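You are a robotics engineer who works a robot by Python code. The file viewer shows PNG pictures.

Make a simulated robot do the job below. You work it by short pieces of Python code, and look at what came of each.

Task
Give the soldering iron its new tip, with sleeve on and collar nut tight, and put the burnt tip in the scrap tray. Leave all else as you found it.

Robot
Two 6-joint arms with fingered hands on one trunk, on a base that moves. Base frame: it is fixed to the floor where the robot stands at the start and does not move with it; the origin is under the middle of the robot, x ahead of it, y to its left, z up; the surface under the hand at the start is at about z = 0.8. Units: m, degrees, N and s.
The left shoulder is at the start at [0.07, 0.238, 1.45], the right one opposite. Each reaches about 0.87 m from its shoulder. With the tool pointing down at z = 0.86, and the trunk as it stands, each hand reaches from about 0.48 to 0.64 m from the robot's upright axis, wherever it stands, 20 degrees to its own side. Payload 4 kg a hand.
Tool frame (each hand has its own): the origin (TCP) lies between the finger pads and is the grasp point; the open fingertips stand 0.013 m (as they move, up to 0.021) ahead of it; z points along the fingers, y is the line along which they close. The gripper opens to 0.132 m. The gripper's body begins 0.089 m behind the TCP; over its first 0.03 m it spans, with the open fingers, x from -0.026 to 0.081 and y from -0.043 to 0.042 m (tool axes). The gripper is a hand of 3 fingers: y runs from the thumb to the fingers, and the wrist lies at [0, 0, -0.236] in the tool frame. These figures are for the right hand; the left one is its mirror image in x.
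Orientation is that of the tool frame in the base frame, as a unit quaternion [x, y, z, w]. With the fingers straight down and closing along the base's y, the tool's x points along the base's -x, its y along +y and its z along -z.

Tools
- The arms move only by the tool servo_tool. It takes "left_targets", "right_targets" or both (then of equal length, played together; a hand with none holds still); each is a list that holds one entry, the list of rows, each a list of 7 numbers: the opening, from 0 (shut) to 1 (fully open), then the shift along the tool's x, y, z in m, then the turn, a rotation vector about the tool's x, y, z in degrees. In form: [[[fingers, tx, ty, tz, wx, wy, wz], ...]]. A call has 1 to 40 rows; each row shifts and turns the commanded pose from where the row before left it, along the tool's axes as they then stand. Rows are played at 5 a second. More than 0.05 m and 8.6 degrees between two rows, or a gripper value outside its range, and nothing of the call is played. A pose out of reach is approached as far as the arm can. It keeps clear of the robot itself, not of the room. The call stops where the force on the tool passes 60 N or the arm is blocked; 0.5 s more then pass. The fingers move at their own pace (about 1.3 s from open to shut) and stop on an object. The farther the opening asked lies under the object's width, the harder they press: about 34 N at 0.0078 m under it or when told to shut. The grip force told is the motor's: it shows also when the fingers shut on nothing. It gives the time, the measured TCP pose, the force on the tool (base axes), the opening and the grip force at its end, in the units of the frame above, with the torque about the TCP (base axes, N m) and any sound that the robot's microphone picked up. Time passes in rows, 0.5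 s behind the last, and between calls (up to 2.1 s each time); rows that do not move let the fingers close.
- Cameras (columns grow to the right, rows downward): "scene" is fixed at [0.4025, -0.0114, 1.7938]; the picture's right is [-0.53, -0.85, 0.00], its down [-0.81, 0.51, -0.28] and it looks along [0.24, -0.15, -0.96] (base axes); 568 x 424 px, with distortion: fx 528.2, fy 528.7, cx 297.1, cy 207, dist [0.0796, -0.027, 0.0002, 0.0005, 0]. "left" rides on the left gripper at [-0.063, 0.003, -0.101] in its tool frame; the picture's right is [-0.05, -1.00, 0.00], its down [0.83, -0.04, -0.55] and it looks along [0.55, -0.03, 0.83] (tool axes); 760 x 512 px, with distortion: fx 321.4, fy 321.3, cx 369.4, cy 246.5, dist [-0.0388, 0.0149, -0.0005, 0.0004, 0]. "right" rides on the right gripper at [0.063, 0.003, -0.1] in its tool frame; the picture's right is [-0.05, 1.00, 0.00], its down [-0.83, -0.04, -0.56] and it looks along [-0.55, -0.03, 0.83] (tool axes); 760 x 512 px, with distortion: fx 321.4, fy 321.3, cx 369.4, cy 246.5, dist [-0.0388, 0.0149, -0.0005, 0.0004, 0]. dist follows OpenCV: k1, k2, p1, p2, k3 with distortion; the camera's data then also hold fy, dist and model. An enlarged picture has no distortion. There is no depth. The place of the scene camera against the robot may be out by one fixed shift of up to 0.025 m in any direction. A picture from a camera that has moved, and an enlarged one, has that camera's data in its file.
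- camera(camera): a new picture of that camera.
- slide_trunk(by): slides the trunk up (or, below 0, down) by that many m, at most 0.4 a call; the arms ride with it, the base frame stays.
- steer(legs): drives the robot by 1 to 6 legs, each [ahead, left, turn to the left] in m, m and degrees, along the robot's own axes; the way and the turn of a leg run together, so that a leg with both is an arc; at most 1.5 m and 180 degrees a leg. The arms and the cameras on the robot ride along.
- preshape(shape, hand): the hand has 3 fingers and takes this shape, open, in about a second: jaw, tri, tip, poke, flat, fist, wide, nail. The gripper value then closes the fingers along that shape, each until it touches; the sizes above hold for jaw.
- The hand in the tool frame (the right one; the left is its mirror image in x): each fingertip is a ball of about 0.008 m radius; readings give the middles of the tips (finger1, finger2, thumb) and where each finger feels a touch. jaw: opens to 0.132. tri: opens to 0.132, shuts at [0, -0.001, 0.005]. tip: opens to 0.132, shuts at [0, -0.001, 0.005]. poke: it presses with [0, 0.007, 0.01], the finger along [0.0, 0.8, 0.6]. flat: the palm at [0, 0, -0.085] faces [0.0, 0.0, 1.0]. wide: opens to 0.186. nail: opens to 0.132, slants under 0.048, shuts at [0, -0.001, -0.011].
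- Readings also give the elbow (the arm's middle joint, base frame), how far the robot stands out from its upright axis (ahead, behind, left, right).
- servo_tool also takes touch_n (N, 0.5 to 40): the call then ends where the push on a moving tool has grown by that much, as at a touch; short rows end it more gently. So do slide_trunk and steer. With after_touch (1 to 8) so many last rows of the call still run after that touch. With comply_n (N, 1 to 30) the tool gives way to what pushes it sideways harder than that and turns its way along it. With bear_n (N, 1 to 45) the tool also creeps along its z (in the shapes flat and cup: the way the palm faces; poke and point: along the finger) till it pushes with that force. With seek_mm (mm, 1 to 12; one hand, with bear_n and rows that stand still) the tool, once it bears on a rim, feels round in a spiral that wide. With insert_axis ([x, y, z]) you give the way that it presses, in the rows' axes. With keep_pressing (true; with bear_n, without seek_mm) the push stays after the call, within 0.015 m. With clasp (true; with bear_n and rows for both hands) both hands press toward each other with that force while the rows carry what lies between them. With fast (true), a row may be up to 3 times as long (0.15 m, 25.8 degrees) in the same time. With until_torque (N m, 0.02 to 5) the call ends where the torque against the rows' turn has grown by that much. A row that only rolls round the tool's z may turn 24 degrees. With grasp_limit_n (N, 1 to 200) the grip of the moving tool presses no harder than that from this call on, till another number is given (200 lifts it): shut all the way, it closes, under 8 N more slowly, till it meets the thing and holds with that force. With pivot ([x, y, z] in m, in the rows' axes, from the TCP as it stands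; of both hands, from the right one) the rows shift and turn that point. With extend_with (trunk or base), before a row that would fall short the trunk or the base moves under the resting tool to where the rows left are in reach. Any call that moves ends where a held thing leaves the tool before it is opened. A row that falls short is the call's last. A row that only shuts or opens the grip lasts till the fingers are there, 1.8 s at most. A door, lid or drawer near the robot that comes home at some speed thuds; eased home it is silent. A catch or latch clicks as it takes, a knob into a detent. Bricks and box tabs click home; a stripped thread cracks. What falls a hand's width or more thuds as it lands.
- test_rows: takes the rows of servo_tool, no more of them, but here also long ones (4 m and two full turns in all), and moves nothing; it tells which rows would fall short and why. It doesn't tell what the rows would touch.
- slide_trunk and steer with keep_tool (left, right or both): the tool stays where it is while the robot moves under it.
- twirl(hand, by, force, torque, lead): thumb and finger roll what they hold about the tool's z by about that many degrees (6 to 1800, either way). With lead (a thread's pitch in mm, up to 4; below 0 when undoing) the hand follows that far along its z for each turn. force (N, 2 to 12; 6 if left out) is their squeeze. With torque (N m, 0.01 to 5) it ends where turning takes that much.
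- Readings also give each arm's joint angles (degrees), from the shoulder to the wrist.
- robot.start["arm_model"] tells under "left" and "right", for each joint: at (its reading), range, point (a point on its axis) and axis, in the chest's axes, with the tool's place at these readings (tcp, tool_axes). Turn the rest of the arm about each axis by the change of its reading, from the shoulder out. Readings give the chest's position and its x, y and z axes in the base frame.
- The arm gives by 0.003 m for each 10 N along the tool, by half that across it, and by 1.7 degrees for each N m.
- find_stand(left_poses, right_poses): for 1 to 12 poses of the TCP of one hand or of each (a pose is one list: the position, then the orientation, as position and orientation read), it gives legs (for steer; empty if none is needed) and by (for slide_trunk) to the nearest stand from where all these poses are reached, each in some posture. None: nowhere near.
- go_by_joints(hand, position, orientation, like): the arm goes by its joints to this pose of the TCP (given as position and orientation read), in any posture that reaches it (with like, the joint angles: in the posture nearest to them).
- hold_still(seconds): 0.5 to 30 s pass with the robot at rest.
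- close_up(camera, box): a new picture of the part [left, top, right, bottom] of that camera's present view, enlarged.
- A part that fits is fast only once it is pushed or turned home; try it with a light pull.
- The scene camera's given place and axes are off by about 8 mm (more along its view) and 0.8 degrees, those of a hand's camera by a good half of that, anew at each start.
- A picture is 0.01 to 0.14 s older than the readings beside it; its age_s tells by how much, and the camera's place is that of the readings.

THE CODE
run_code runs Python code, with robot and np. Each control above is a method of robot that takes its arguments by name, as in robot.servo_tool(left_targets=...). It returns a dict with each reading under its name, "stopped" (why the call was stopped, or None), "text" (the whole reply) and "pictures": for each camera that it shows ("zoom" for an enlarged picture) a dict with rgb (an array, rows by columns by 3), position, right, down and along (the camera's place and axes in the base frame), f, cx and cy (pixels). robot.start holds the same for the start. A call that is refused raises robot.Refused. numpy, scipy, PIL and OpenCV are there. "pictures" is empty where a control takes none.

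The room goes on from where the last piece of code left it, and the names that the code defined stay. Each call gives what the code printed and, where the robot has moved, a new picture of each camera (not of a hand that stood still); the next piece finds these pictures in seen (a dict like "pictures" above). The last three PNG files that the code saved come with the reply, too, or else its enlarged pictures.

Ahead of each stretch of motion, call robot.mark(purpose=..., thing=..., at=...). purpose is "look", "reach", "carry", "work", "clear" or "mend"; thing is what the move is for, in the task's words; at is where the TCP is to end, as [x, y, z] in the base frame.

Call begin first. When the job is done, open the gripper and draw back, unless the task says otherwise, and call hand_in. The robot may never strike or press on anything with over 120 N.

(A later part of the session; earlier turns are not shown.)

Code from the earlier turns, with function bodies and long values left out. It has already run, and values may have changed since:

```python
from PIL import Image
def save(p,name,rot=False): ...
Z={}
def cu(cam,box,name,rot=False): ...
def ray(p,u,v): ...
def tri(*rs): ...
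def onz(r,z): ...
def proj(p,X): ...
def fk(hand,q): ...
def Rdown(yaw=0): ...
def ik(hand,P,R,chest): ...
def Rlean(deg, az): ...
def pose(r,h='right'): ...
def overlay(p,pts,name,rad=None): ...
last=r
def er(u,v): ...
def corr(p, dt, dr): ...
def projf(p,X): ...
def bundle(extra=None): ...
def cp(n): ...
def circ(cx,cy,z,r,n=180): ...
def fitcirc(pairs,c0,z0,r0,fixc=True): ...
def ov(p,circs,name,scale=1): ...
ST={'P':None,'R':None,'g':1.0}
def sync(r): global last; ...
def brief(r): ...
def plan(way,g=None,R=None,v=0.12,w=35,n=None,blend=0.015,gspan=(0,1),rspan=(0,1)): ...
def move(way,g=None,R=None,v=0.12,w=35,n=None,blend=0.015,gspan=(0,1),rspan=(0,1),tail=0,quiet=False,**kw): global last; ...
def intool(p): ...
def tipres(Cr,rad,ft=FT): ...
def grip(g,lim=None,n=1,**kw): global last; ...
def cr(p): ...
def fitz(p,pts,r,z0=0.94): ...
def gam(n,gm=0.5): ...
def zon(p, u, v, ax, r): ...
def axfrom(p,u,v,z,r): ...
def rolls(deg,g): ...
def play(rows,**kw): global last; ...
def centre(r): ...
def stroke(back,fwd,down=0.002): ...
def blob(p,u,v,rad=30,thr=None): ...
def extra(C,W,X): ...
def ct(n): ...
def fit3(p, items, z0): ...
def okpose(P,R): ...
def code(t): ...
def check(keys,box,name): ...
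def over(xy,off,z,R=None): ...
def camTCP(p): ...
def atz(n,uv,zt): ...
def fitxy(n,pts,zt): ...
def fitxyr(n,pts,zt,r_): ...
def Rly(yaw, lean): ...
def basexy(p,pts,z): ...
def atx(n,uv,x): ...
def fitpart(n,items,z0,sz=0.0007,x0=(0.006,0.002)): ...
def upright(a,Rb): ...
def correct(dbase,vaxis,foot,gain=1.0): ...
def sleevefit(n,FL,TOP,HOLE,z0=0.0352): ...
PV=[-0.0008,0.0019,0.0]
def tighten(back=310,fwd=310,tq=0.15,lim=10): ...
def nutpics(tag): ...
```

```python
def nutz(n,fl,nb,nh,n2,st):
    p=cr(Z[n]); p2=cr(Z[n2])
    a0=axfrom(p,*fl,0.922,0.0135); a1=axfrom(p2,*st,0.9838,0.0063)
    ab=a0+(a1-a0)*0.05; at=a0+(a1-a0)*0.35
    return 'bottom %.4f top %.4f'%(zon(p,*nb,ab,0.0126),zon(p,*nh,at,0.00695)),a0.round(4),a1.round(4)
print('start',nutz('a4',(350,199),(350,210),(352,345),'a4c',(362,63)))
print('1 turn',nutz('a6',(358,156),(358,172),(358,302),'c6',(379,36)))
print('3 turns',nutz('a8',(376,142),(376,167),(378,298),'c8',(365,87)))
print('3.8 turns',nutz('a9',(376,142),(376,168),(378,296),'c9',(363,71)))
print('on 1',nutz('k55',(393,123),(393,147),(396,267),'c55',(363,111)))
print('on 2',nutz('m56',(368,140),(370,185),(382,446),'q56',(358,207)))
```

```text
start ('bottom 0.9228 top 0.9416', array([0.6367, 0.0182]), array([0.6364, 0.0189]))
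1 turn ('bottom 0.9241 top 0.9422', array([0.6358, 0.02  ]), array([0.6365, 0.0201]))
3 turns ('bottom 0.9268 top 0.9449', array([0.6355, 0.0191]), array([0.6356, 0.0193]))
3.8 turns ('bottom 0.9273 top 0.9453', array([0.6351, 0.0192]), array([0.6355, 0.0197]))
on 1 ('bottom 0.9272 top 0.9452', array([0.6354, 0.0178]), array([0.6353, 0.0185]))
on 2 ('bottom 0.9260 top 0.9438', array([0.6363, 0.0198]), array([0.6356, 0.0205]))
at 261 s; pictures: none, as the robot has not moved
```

```python
for i in range(4):
    r=tighten(tq=0.14,lim=12)
    if r['stopped']: break
print(i)
nutpics('57')
```

```text
stopped: None
  clock: 266.4
  right_position: [0.6369, 0.0183, 0.9372]
  right_orientation: [-0.644, 0.765, 0.001, 0.0]
  right_wrist_force: [0.2, 0.5, 0.8]
  right_wrist_torque: [-0.01, 0.02, 0.02]
  right_width: 0.0169
  right_finger_force: 11.7
  right_fingertips: [[0.0119, 0.0154, 0.0043], [-0.0116, 0.0148, 0.0053], [0.0, -0.0176, 0.0027]]
  right_touch: [[0.0069, 0.0109, 0.0043], [-0.0063, 0.01, 0.0052], [0.0001, -0.0097, 0.0034]]
  right_joint angles: [32.5, 0.6, 0.0, 60.0, 0.5, -92.4, -159.4]
  right joints allow a turn about the tool's z of: [330.0, -10.0]
  err mm [ 0.3 -1.3 -1.6] deg [ 0.2  -0.23  0.24]
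centre [0.5 0.9] 0.0185
stopped: None
  clock: 270.8
  right_position: [0.6379, 0.0188, 0.9357]
  right_orientation: [0.906, -0.423, 0.001, 0.0]
  right_wrist_force: [0.9, -0.9, 1.5]
  right_wrist_torque: [0.02, 0.04, 0.02]
  right_width: 0.0169
  right_finger_force: 12.1
  right_fingertips: [[0.0118, 0.0136, 0.0036], [-0.0122, 0.0147, 0.0051], [0.0002, -0.0164, 0.0034]]
  right_touch: [[0.0073, 0.0112, 0.0051], [-0.0078, 0.0103, 0.005], [0.0004, -0.01, 0.0028]]
  right_joint angles: [32.4, 0.4, 0.0, 59.8, 0.3, -91.9, 150.9]
  right joints allow a turn about the tool's z of: [20.0, -320.0]
  err mm [0. 0. 0.] deg [0. 0. 0.]
stopped: None
  clock: 277.2
  right_position: [0.6368, 0.0178, 0.9345]
  right_orientation: [-0.643, 0.766, 0.0, -0.001]
  right_wrist_force: [0.9, 0.4, 0.3]
  right_wrist_torque: [0.02, 0.02, 0.02]
  right_width: 0.017
  right_finger_force: 12.0
  right_fingertips: [[0.0114, 0.0157, 0.0044], [-0.0114, 0.0148, 0.0047], [0.0002, -0.0164, 0.0034]]
  right_touch: [[0.007, 0.0117, 0.0048], [-0.0076, 0.0109, 0.0057], [0.0008, -0.0099, 0.0026]]
  right_joint angles: [32.4, 0.5, 0.0, 59.6, 0.4, -91.9, -159.5]
  right joints allow a turn about the tool's z of: [330.0, -10.0]
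  err mm [-1.1 -1.  -1.2] deg [-0.03  0.19  0.08]
centre [0.5 1.5] 0.0179
stopped: None
  clock: 281.6
  right_position: [0.6373, 0.0191, 0.9327]
  right_orientation: [0.906, -0.422, 0.0, -0.001]
  right_wrist_force: [1.4, -0.6, 0.7]
  right_wrist_torque: [-0.01, 0.03, 0.03]
  right_width: 0.017
  right_finger_force: 12.4
  right_fingertips: [[0.0114, 0.0157, 0.0044], [-0.0114, 0.0148, 0.0047], [0.0002, -0.0164, 0.0034]]
  right_touch: [[0.0066, 0.0107, 0.0042], [-0.0078, 0.0111, 0.0056], [0.0008, -0.01, 0.003]]
  right_joint angles: [32.4, 0.4, 0.0, 59.3, 0.5, -91.7, 150.7]
  right joints allow a turn about the tool's z of: [20.0, -320.0]
  err mm [0. 0. 0.] deg [0. 0. 0.]
stopped: None
  clock: 287.9
  right_position: [0.6371, 0.0183, 0.9319]
  right_orientation: [-0.642, 0.766, 0.001, -0.003]
  right_wrist_force: [0.1, 0.2, -0.4]
  right_wrist_torque: [0.02, -0.02, -0.01]
  right_width: 0.0169
  right_finger_force: 12.0
  right_fingertips: [[0.0114, 0.0157, 0.0044], [-0.0114, 0.0148, 0.0047], [-0.0001, -0.0176, 0.0036]]
  right_touch: [[0.007, 0.0124, 0.0048], [-0.0083, 0.0095, 0.0052], [0.0007, -0.0098, 0.0043]]
  right_joint angles: [32.5, 0.5, 0.0, 59.1, 0.3, -91.7, -159.3]
  right joints allow a turn about the tool's z of: [330.0, -10.0]
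  err mm [-0.2 -0.8 -0.8] deg [-0.24  0.39 -0.11]
centre [0.6 0.8] 0.0184
stopped: stopped in row 13 (right hand): the torque grew by the amount asked; the commanded pose is now the measured one
  clock: 292.0
  right_position: [0.6353, 0.0212, 0.9313]
  right_orientation: [0.993, 0.118, 0.001, 0.002]
  right_wrist_force: [1.9, 0.7, -0.1]
  right_wrist_torque: [-0.01, -0.04, 0.06]
  right_width: 0.0168
  right_finger_force: 12.0
  right_fingertips: [[0.0126, 0.0125, 0.0036], [-0.0118, 0.0158, 0.0046], [-0.0001, -0.0166, 0.003]]
  right_touch: [[0.0071, 0.0084, 0.0042], [-0.0072, 0.0121, 0.0047], [-0.0003, -0.0085, 0.0042]]
  right_joint angles: [32.2, 0.2, 0.0, 59.4, 0.0, -91.4, 87.4]
  right joints allow a turn about the tool's z of: [80.0, -260.0]
  stopped in row 13 (right hand): the torque grew by the amount asked; the commanded pose is now the measured one
  err mm [0. 0. 0.] deg [0. 0. 0.]
2
at 292 s; pictures: scene, right, m57.png, g_m57.png, q57.png
```

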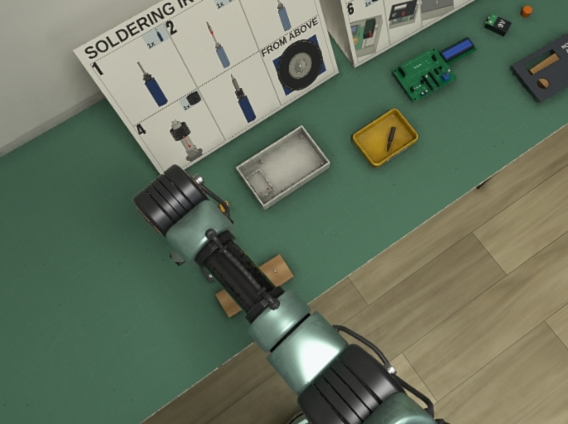

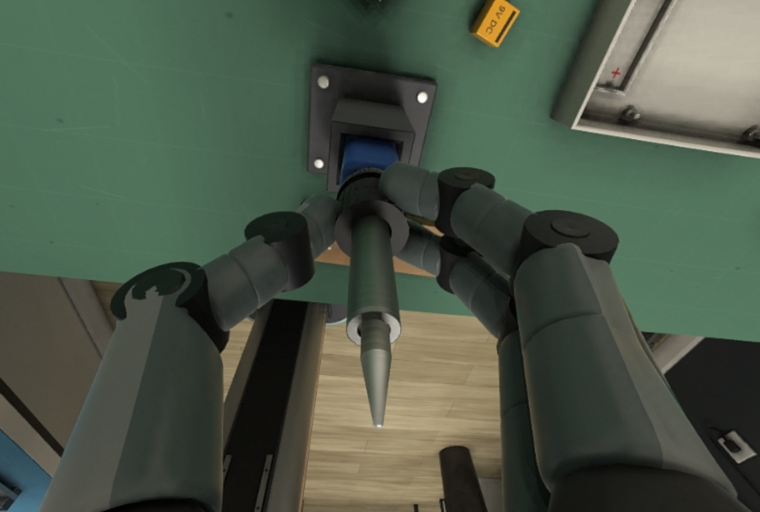

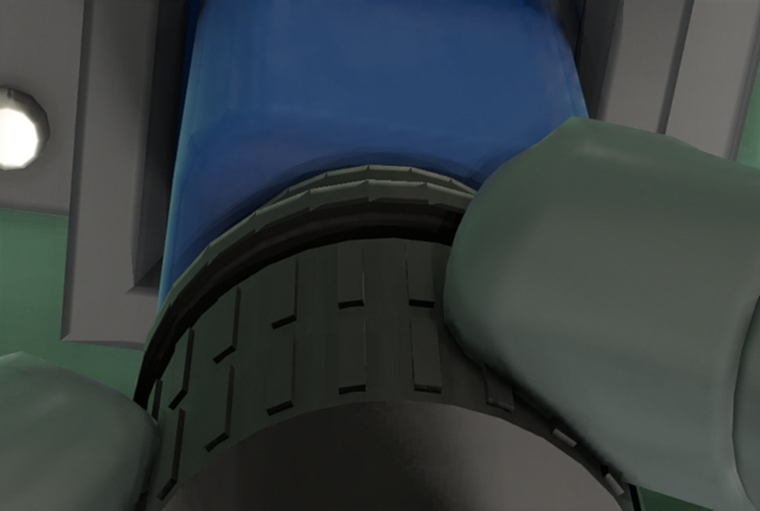

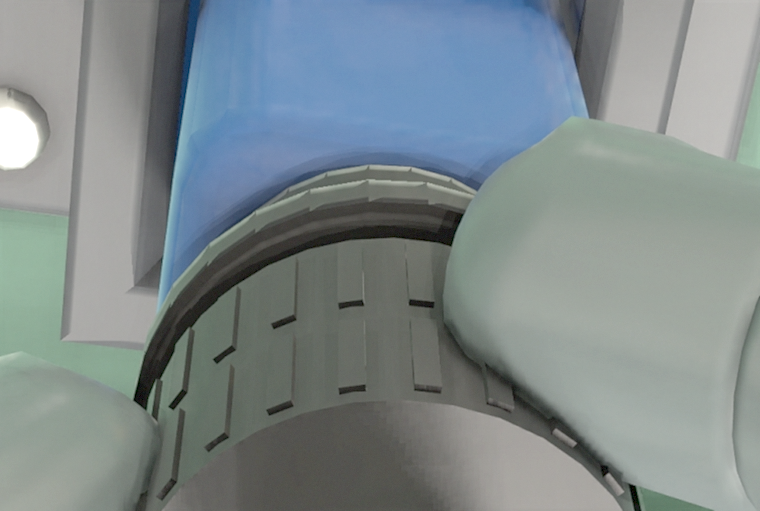

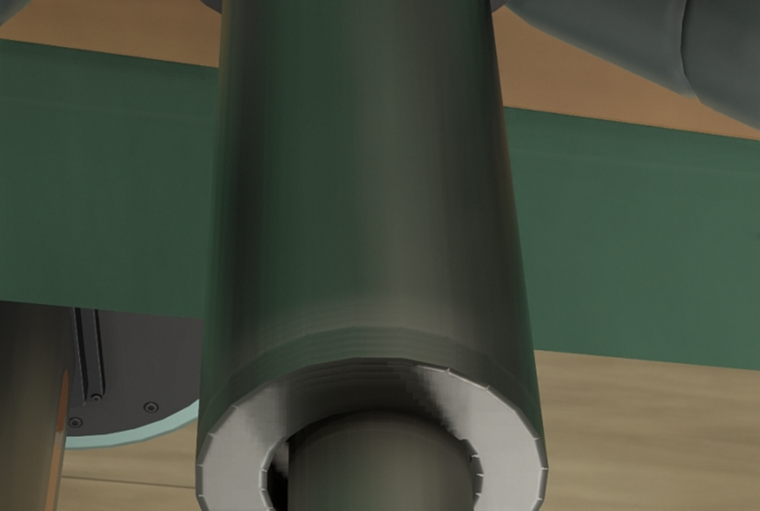

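```python
cu('right',[325,125,405,275],'k57'); gam('k57',0.6)
p=cr(Z['m57']); a0=axfrom(p,375,203,0.922,0.0135); print(a0,zon(p,375,238,a0,0.0126),zon(p,380,401,a0,0.0126))
p=cr(Z['m56']); a0=axfrom(p,368,140,0.922,0.0135); print(a0,zon(p,370,185,a0,0.0126),zon(p,375,333,a0,0.0126))
p=cr(Z['a4']); a0=axfrom(p,350,199,0.922,0.0135); print(a0,zon(p,350,210,a0,0.0126),zon(p,350,284,a0,0.0126))
im=Z['a4']['rgb'][160:360,200:500]; im=np.clip((im/255.)**0.55*255*1.2,0,255).astype(np.uint8)
Image.fromarray(im).resize((900,600),Image.LANCZOS).save('a4big.png')
```

```text
[0.63612783 0.01808838] 0.9243665889136381 0.9426783625600516
[0.63625438 0.01984547] 0.9261219883698298 0.9442879117999733
[0.63668294 0.0181961 ] 0.922712998315927 0.9403817205504755
at 292 s; pictures: k57.png, g_k57.png, a4big.png
```

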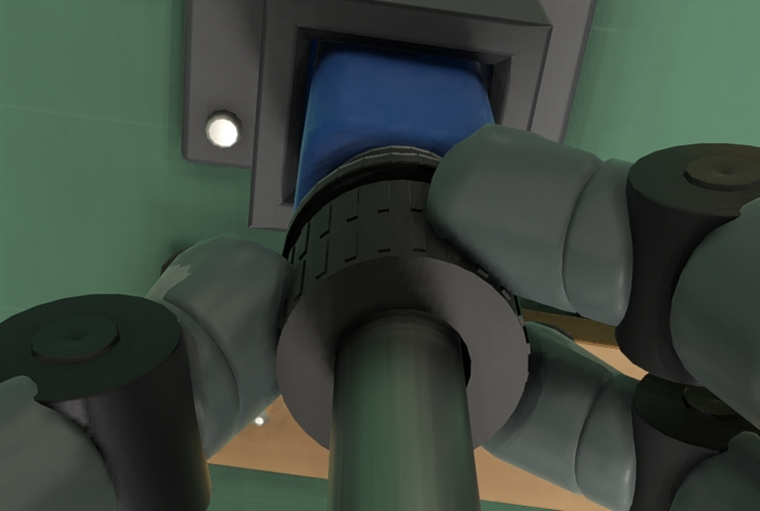

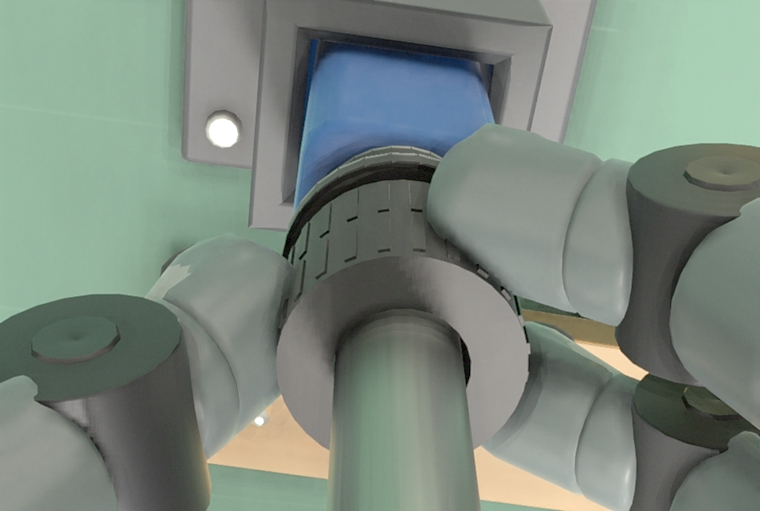

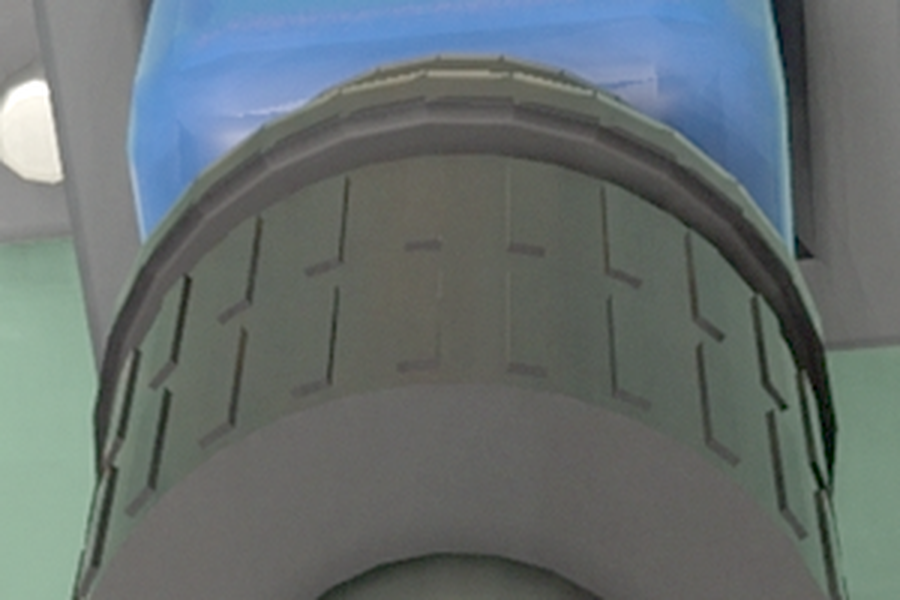

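```python
robot.mark(purpose='work',thing='collar nut',at=[0.6362,0.0195,0.938])
Pm,Rm=pose(last); want=over([0.6360,0.0192],[0.0,0.0015],0.938,Rm); d=Rm.T@(want-Pm); print(d)
r=play([[0.26,0,0,0,0,0,0],[0.26,*map(float,d),0,0,0]]+rolls(-160,0.26)+[[0,0,0,0,0,0,0],[0,0,0,0,0,0,0]],pivot=[0,0.0015,0],grasp_limit_n=20)
c,Rr=centre(r); print(c,Rr); nutpics('58')
j0=r['right_joint angles'][-1]
r=play([[0,0,0,0,0,0,4.0]]*40,pivot=[float(c[0])*0.6,float(c[1])+0.0005,0],until_torque=0.2)
print('turned',r['right_joint angles'][-1]-j0)
cu('right',[335,145,405,215],'m59'); gam('m59',0.55); gam('m58',0.55)
```

```text
[ 0.00022193  0.00063653 -0.00669074]
stopped: None
  clock: 296.9
  right_position: [0.6362, 0.0181, 0.9368]
  right_orientation: [0.056, 0.998, 0.001, 0.0]
  right_wrist_force: [1.4, -0.5, 0.7]
  right_mean force: [-0.02, 0.51, -0.01]
  right_wrist_torque: [0.0, 0.06, 0.02]
  right_width: 0.0172
  right_finger_force: 18.3
  right_fingertips: [[0.012, 0.0145, 0.0049], [-0.0122, 0.0136, 0.005], [0.0002, -0.0171, 0.0036]]
  right_touch: [[0.0091, 0.0105, 0.0053], [-0.0084, 0.0092, 0.005], [0.0024, -0.0124, 0.0042]]
  right_joint angles: [32.1, 0.6, 0.0, 60.6, 0.6, -92.5, -72.8]
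  right joints allow a turn about the tool's z of: [240.0, -100.0]
  err mm [ 0.6 -2.6 -1.2] deg [0.33 0.13 0.02]
[0.00039159 0.00083162] 0.01793264399314158
stopped: stopped in row 13 (right hand): the torque grew by the amount asked; the commanded pose is now the measured one
  clock: 301.9
  right_position: [0.6349, 0.0182, 0.9368]
  right_orientation: [0.461, 0.888, -0.003, -0.001]
  right_wrist_force: [-3.6, 0.3, 0.4]
  right_wrist_torque: [0.0, -0.03, 0.19]
  right_width: 0.0143
  right_finger_force: 19.9
  right_fingertips: [[0.0114, 0.0124, 0.0046], [-0.0122, 0.0153, 0.0054], [-0.0003, -0.0165, 0.0039]]
  right_touch: [[0.0083, 0.0068, 0.0051], [-0.0081, 0.0113, 0.0049], [-0.0005, -0.0101, 0.0038]]
  right_joint angles: [32.1, 0.3, 0.0, 60.7, 0.1, -92.9, -24.4]
  right joints allow a turn about the tool's z of: [190.0, -140.0]
  stopped in row 13 (right hand): the torque grew by the amount asked; the commanded pose is now the measured one
  err mm [0. 0. 0.] deg [0. 0. 0.]
turned 48.4
at 302 s; pictures: scene, right, m59.png, g_m59.png, g_m58.png
```

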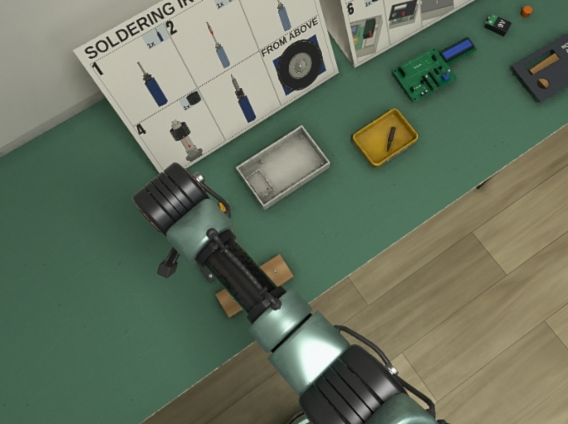

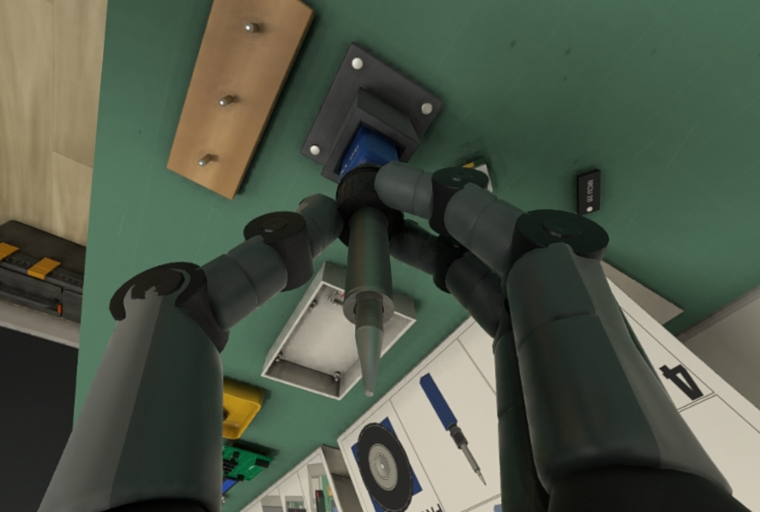

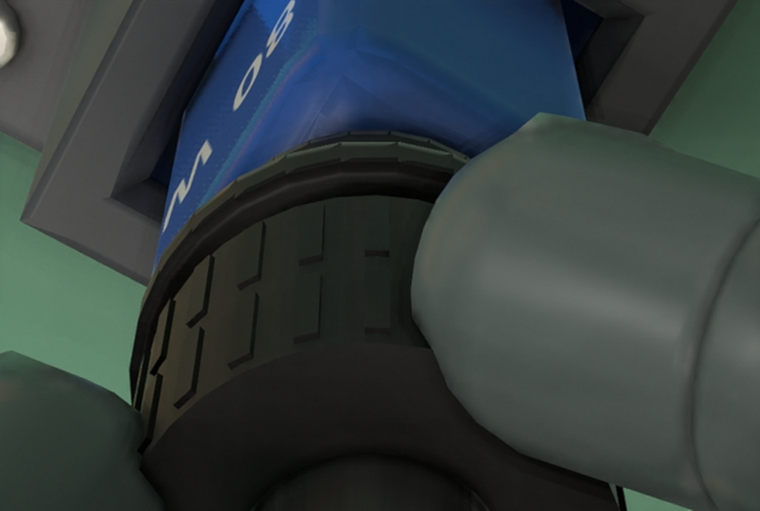

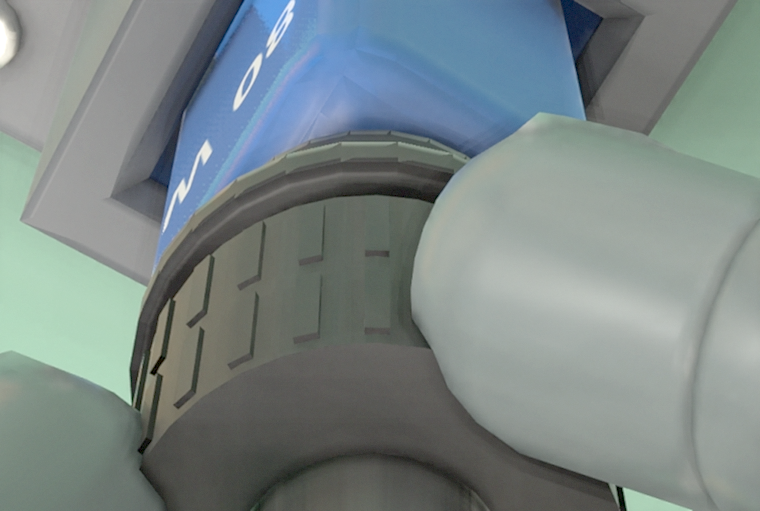

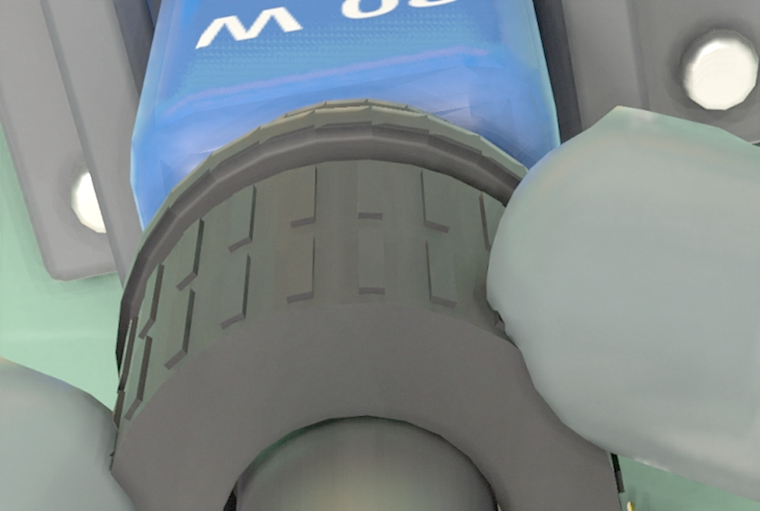

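```python
j0=last['right_joint angles'][-1]
d=ST['R'].T@np.array([-0.0008,0,0])
r=play([[0,float(d[0])/2,float(d[1])/2,0,0,0,2.0]]*2+[[0,0,0,0,0,0,2.5]]*18,pivot=[-0.0008,0.0012,0],until_torque=0.11)
print('turned',r['right_joint angles'][-1]-j0)
cu('right',[335,145,405,215],'m60'); gam('m60',0.55)
```

```text
stopped: stopped in row 7 (right hand): the torque grew by the amount asked; the commanded pose is now the measured one
  clock: 305.1
  right_position: [0.6325, 0.0194, 0.9374]
  right_orientation: [0.565, 0.825, -0.003, -0.001]
  right_wrist_force: [-1.0, 1.4, 0.2]
  right_wrist_torque: [-0.01, -0.03, 0.24]
  right_width: 0.0148
  right_finger_force: 20.4
  right_fingertips: [[0.0114, 0.0124, 0.0046], [-0.0122, 0.0153, 0.0054], [-0.0003, -0.0165, 0.0039]]
  right_touch: [[0.0084, 0.0091, 0.0043], [-0.0082, 0.0117, 0.0054], [0.001, -0.0095, 0.0039]]
  right_joint angles: [32.0, 0.3, 0.0, 60.8, 0.2, -92.9, -10.3]
  right joints allow a turn about the tool's z of: [180.0, -160.0]
  stopped in row 7 (right hand): the torque grew by the amount asked; the commanded pose is now the measured one
  err mm [0. 0. 0.] deg [0. 0. 0.]
turned 14.099999999999998
at 305 s; pictures: scene, right, m60.png, g_m60.png
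```

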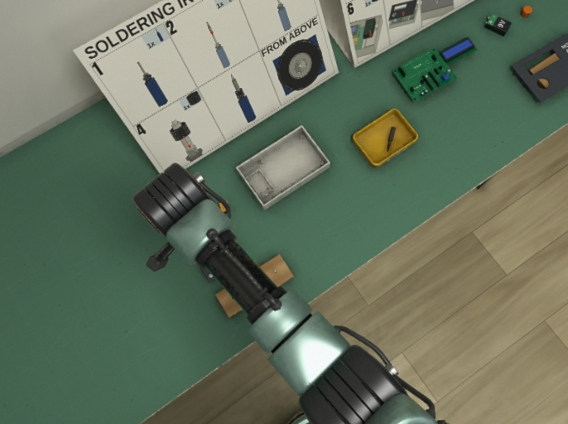

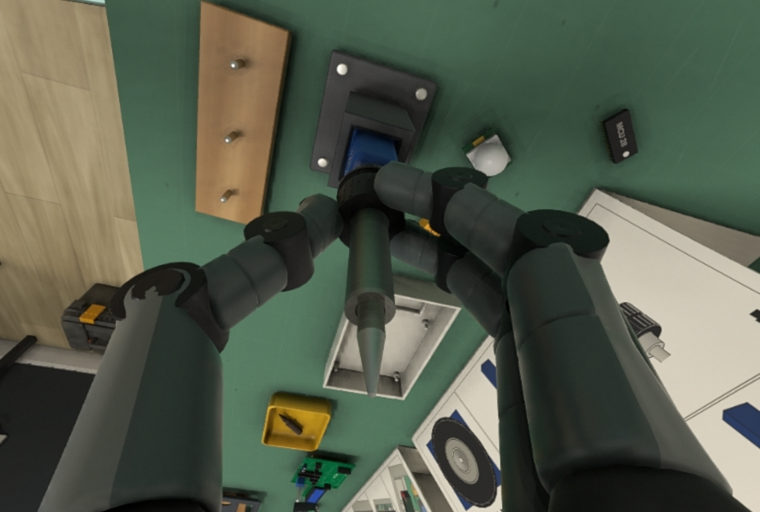

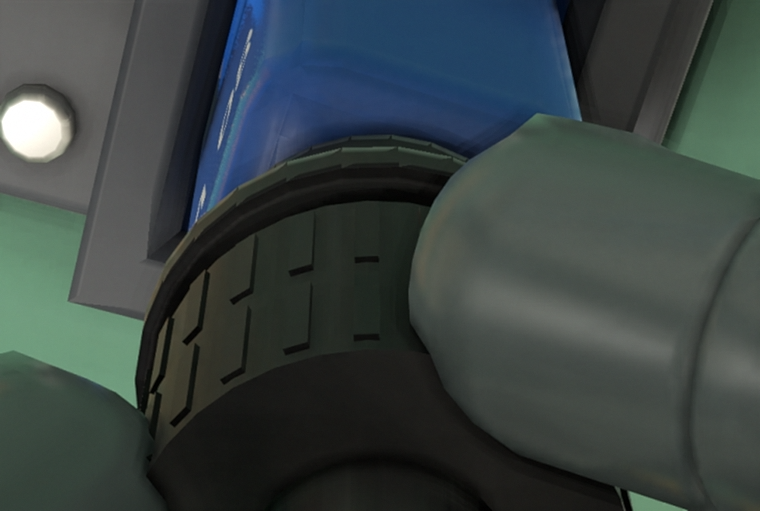

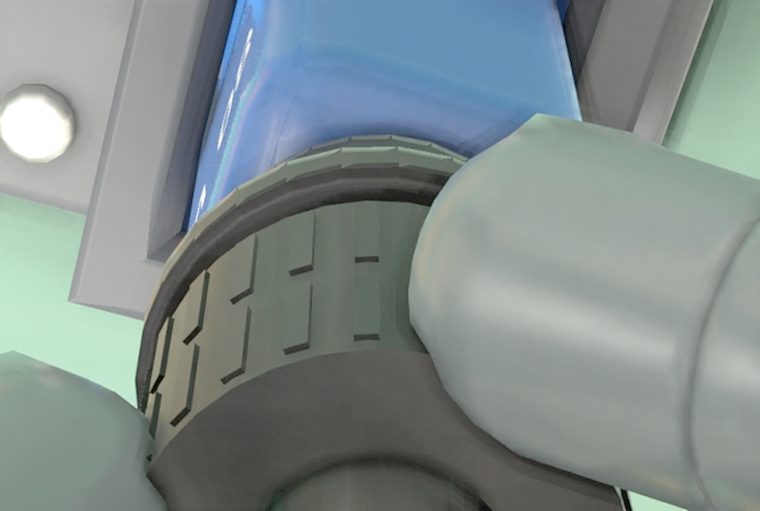

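```python
robot.mark(purpose='clear',thing='collar nut',at=[0.60,-0.15,1.06])
r=grip(0.36)
cu('right',[335,145,405,215],'m61'); gam('m61',0.55); cu('right',[270,280,460,408],'c61')
P=ST['P'].copy()
way=[[0.6352,0.0192,0.975],[0.6352,0.019,1.05],[0.61,-0.15,1.055]]
bl=[0.01,0.02]
rows=plan(way,g=1.0,R=Rdown(0),v=0.12,blend=bl,rspan=(0.35,1),gspan=(0.4,1))[0]; t=robot.test_rows(right_targets=[rows])['text']; print(len(rows),t)
if 'every row' in t:
    r=move(way,g=1.0,R=Rdown(0),v=0.12,blend=bl,rspan=(0.35,1),gspan=(0.4,1),grasp_limit_n=200)
```

```text
stopped: None
  clock: 306.4
  right_position: [0.6339, 0.018, 0.9374]
  right_orientation: [0.569, 0.823, -0.003, -0.001]
  right_wrist_force: [0.3, 0.6, -1.1]
  right_mean force: [-0.76, 0.77, 0.39]
  right_wrist_torque: [0.0, 0.01, 0.0]
  right_width: 0.0483
  right_finger_force: 0.1
  right_fingertips: [[0.0113, 0.0328, 0.0056], [-0.0124, 0.0325, 0.0046], [0.0006, -0.033, 0.004]]
  right_joint angles: [31.8, 0.4, 0.0, 61.1, 0.2, -93.0, -9.9]
  right joints allow a turn about the tool's z of: [180.0, -160.0]
20 every row is in reach
right fingertips at the last pose, as now bent (base frame): [[0.597, -0.117, 1.05], [0.621, -0.119, 1.05], [0.608, -0.183, 1.051]]
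stopped: None
  clock: 311.4
  right_position: [0.6087, -0.1503, 1.0542]
  right_orientation: [0.005, 1.0, 0.0, 0.0]
  right_wrist_force: [0.4, 0.5, 0.0]
  right_wrist_torque: [-0.03, 0.02, -0.02]
  right_width: 0.1322
  right_finger_force: 0.1
  right_fingertips: [[0.0119, 0.0753, 0.0054], [-0.0126, 0.0738, 0.0063], [0.0005, -0.0759, 0.0043]]
  right_joint angles: [25.6, 26.3, 0.0, 86.0, 25.6, -111.9, -80.3]
  right joints allow a turn about the tool's z of: [250.0, -90.0]
  err mm [-1.3 -0.3 -0.8] deg [ 0.   -0.   -0.57]
at 311 s; pictures: scene, right, m61.png, g_m61.png, c61.png
```

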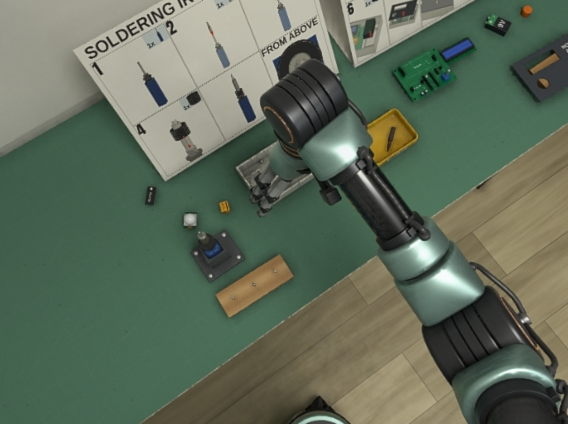

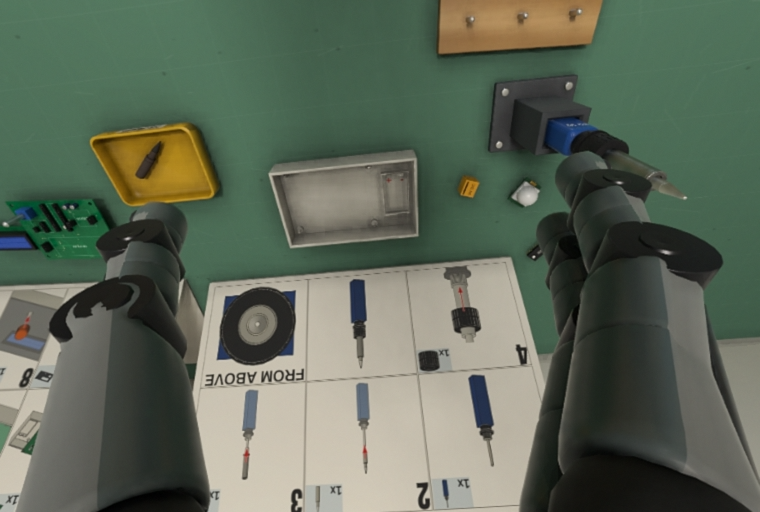

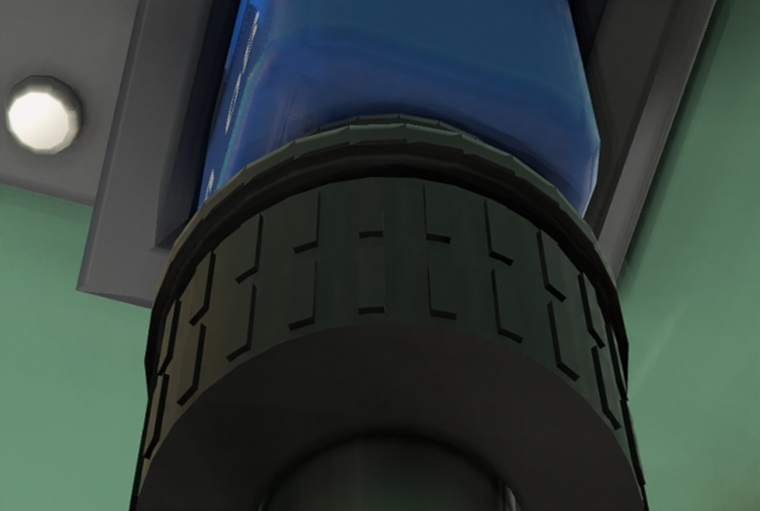

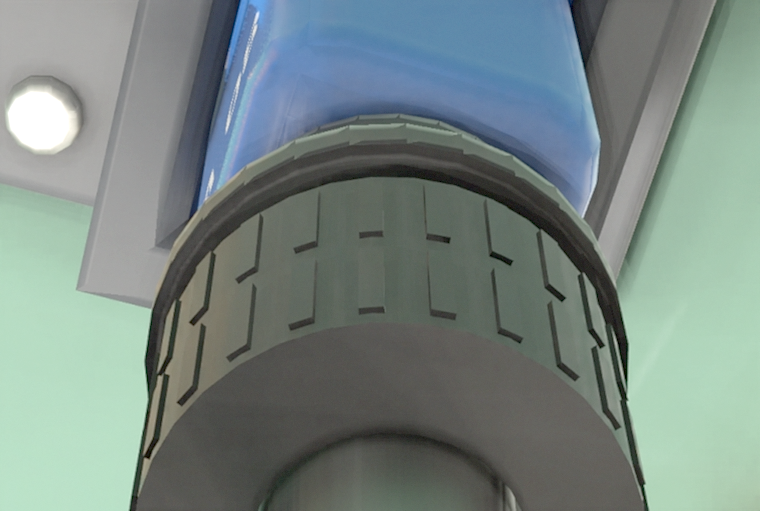

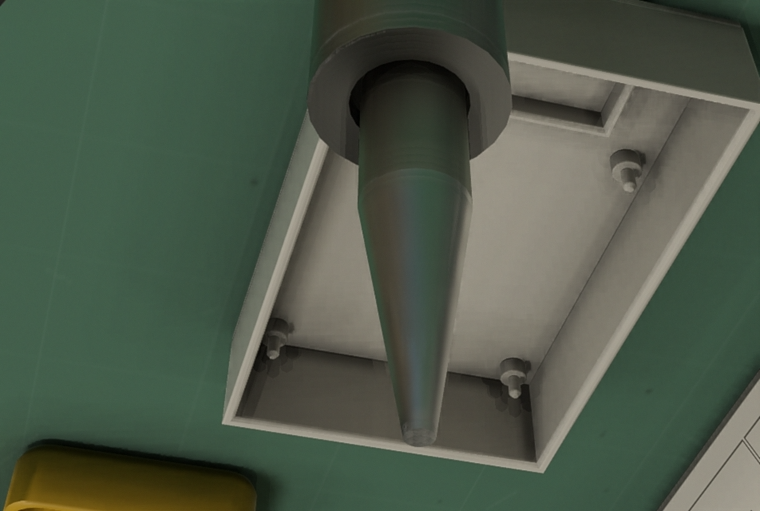

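```python
p=cr(cu('right',[490,70,710,218],'end1'))
g2=cu('scene',[170,200,310,330],'end2')
Image.fromarray(np.hstack([Z['g']['rgb'],g2['rgb']])).save('end2.png')
cu('right',[80,110,230,215],'end3',True)
print('expected tip top pixel',projf(p,[0.6361,0.0193,1.0057]))
```

```text
expected tip top pixel [665.19302444 446.10985688]
at 311 s; pictures: end1.png, end2.png, end3.png
```

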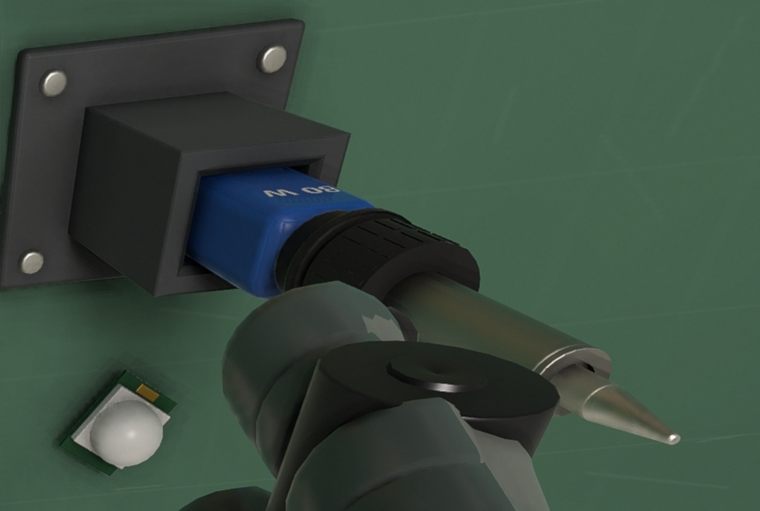

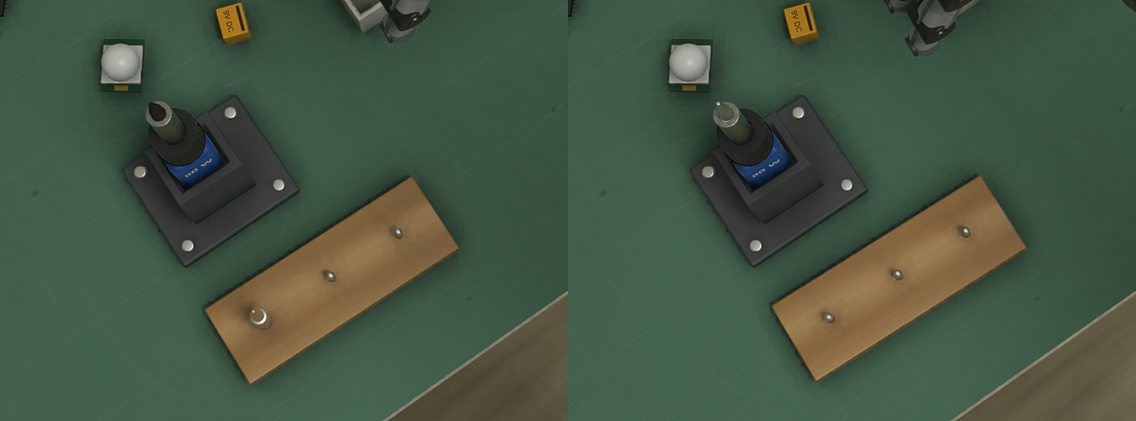

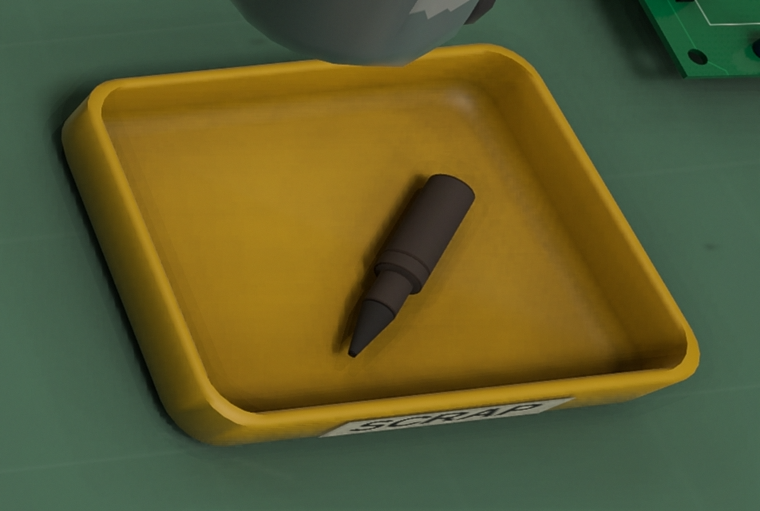

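Request:
hand_in()

```text
Handed in.
```

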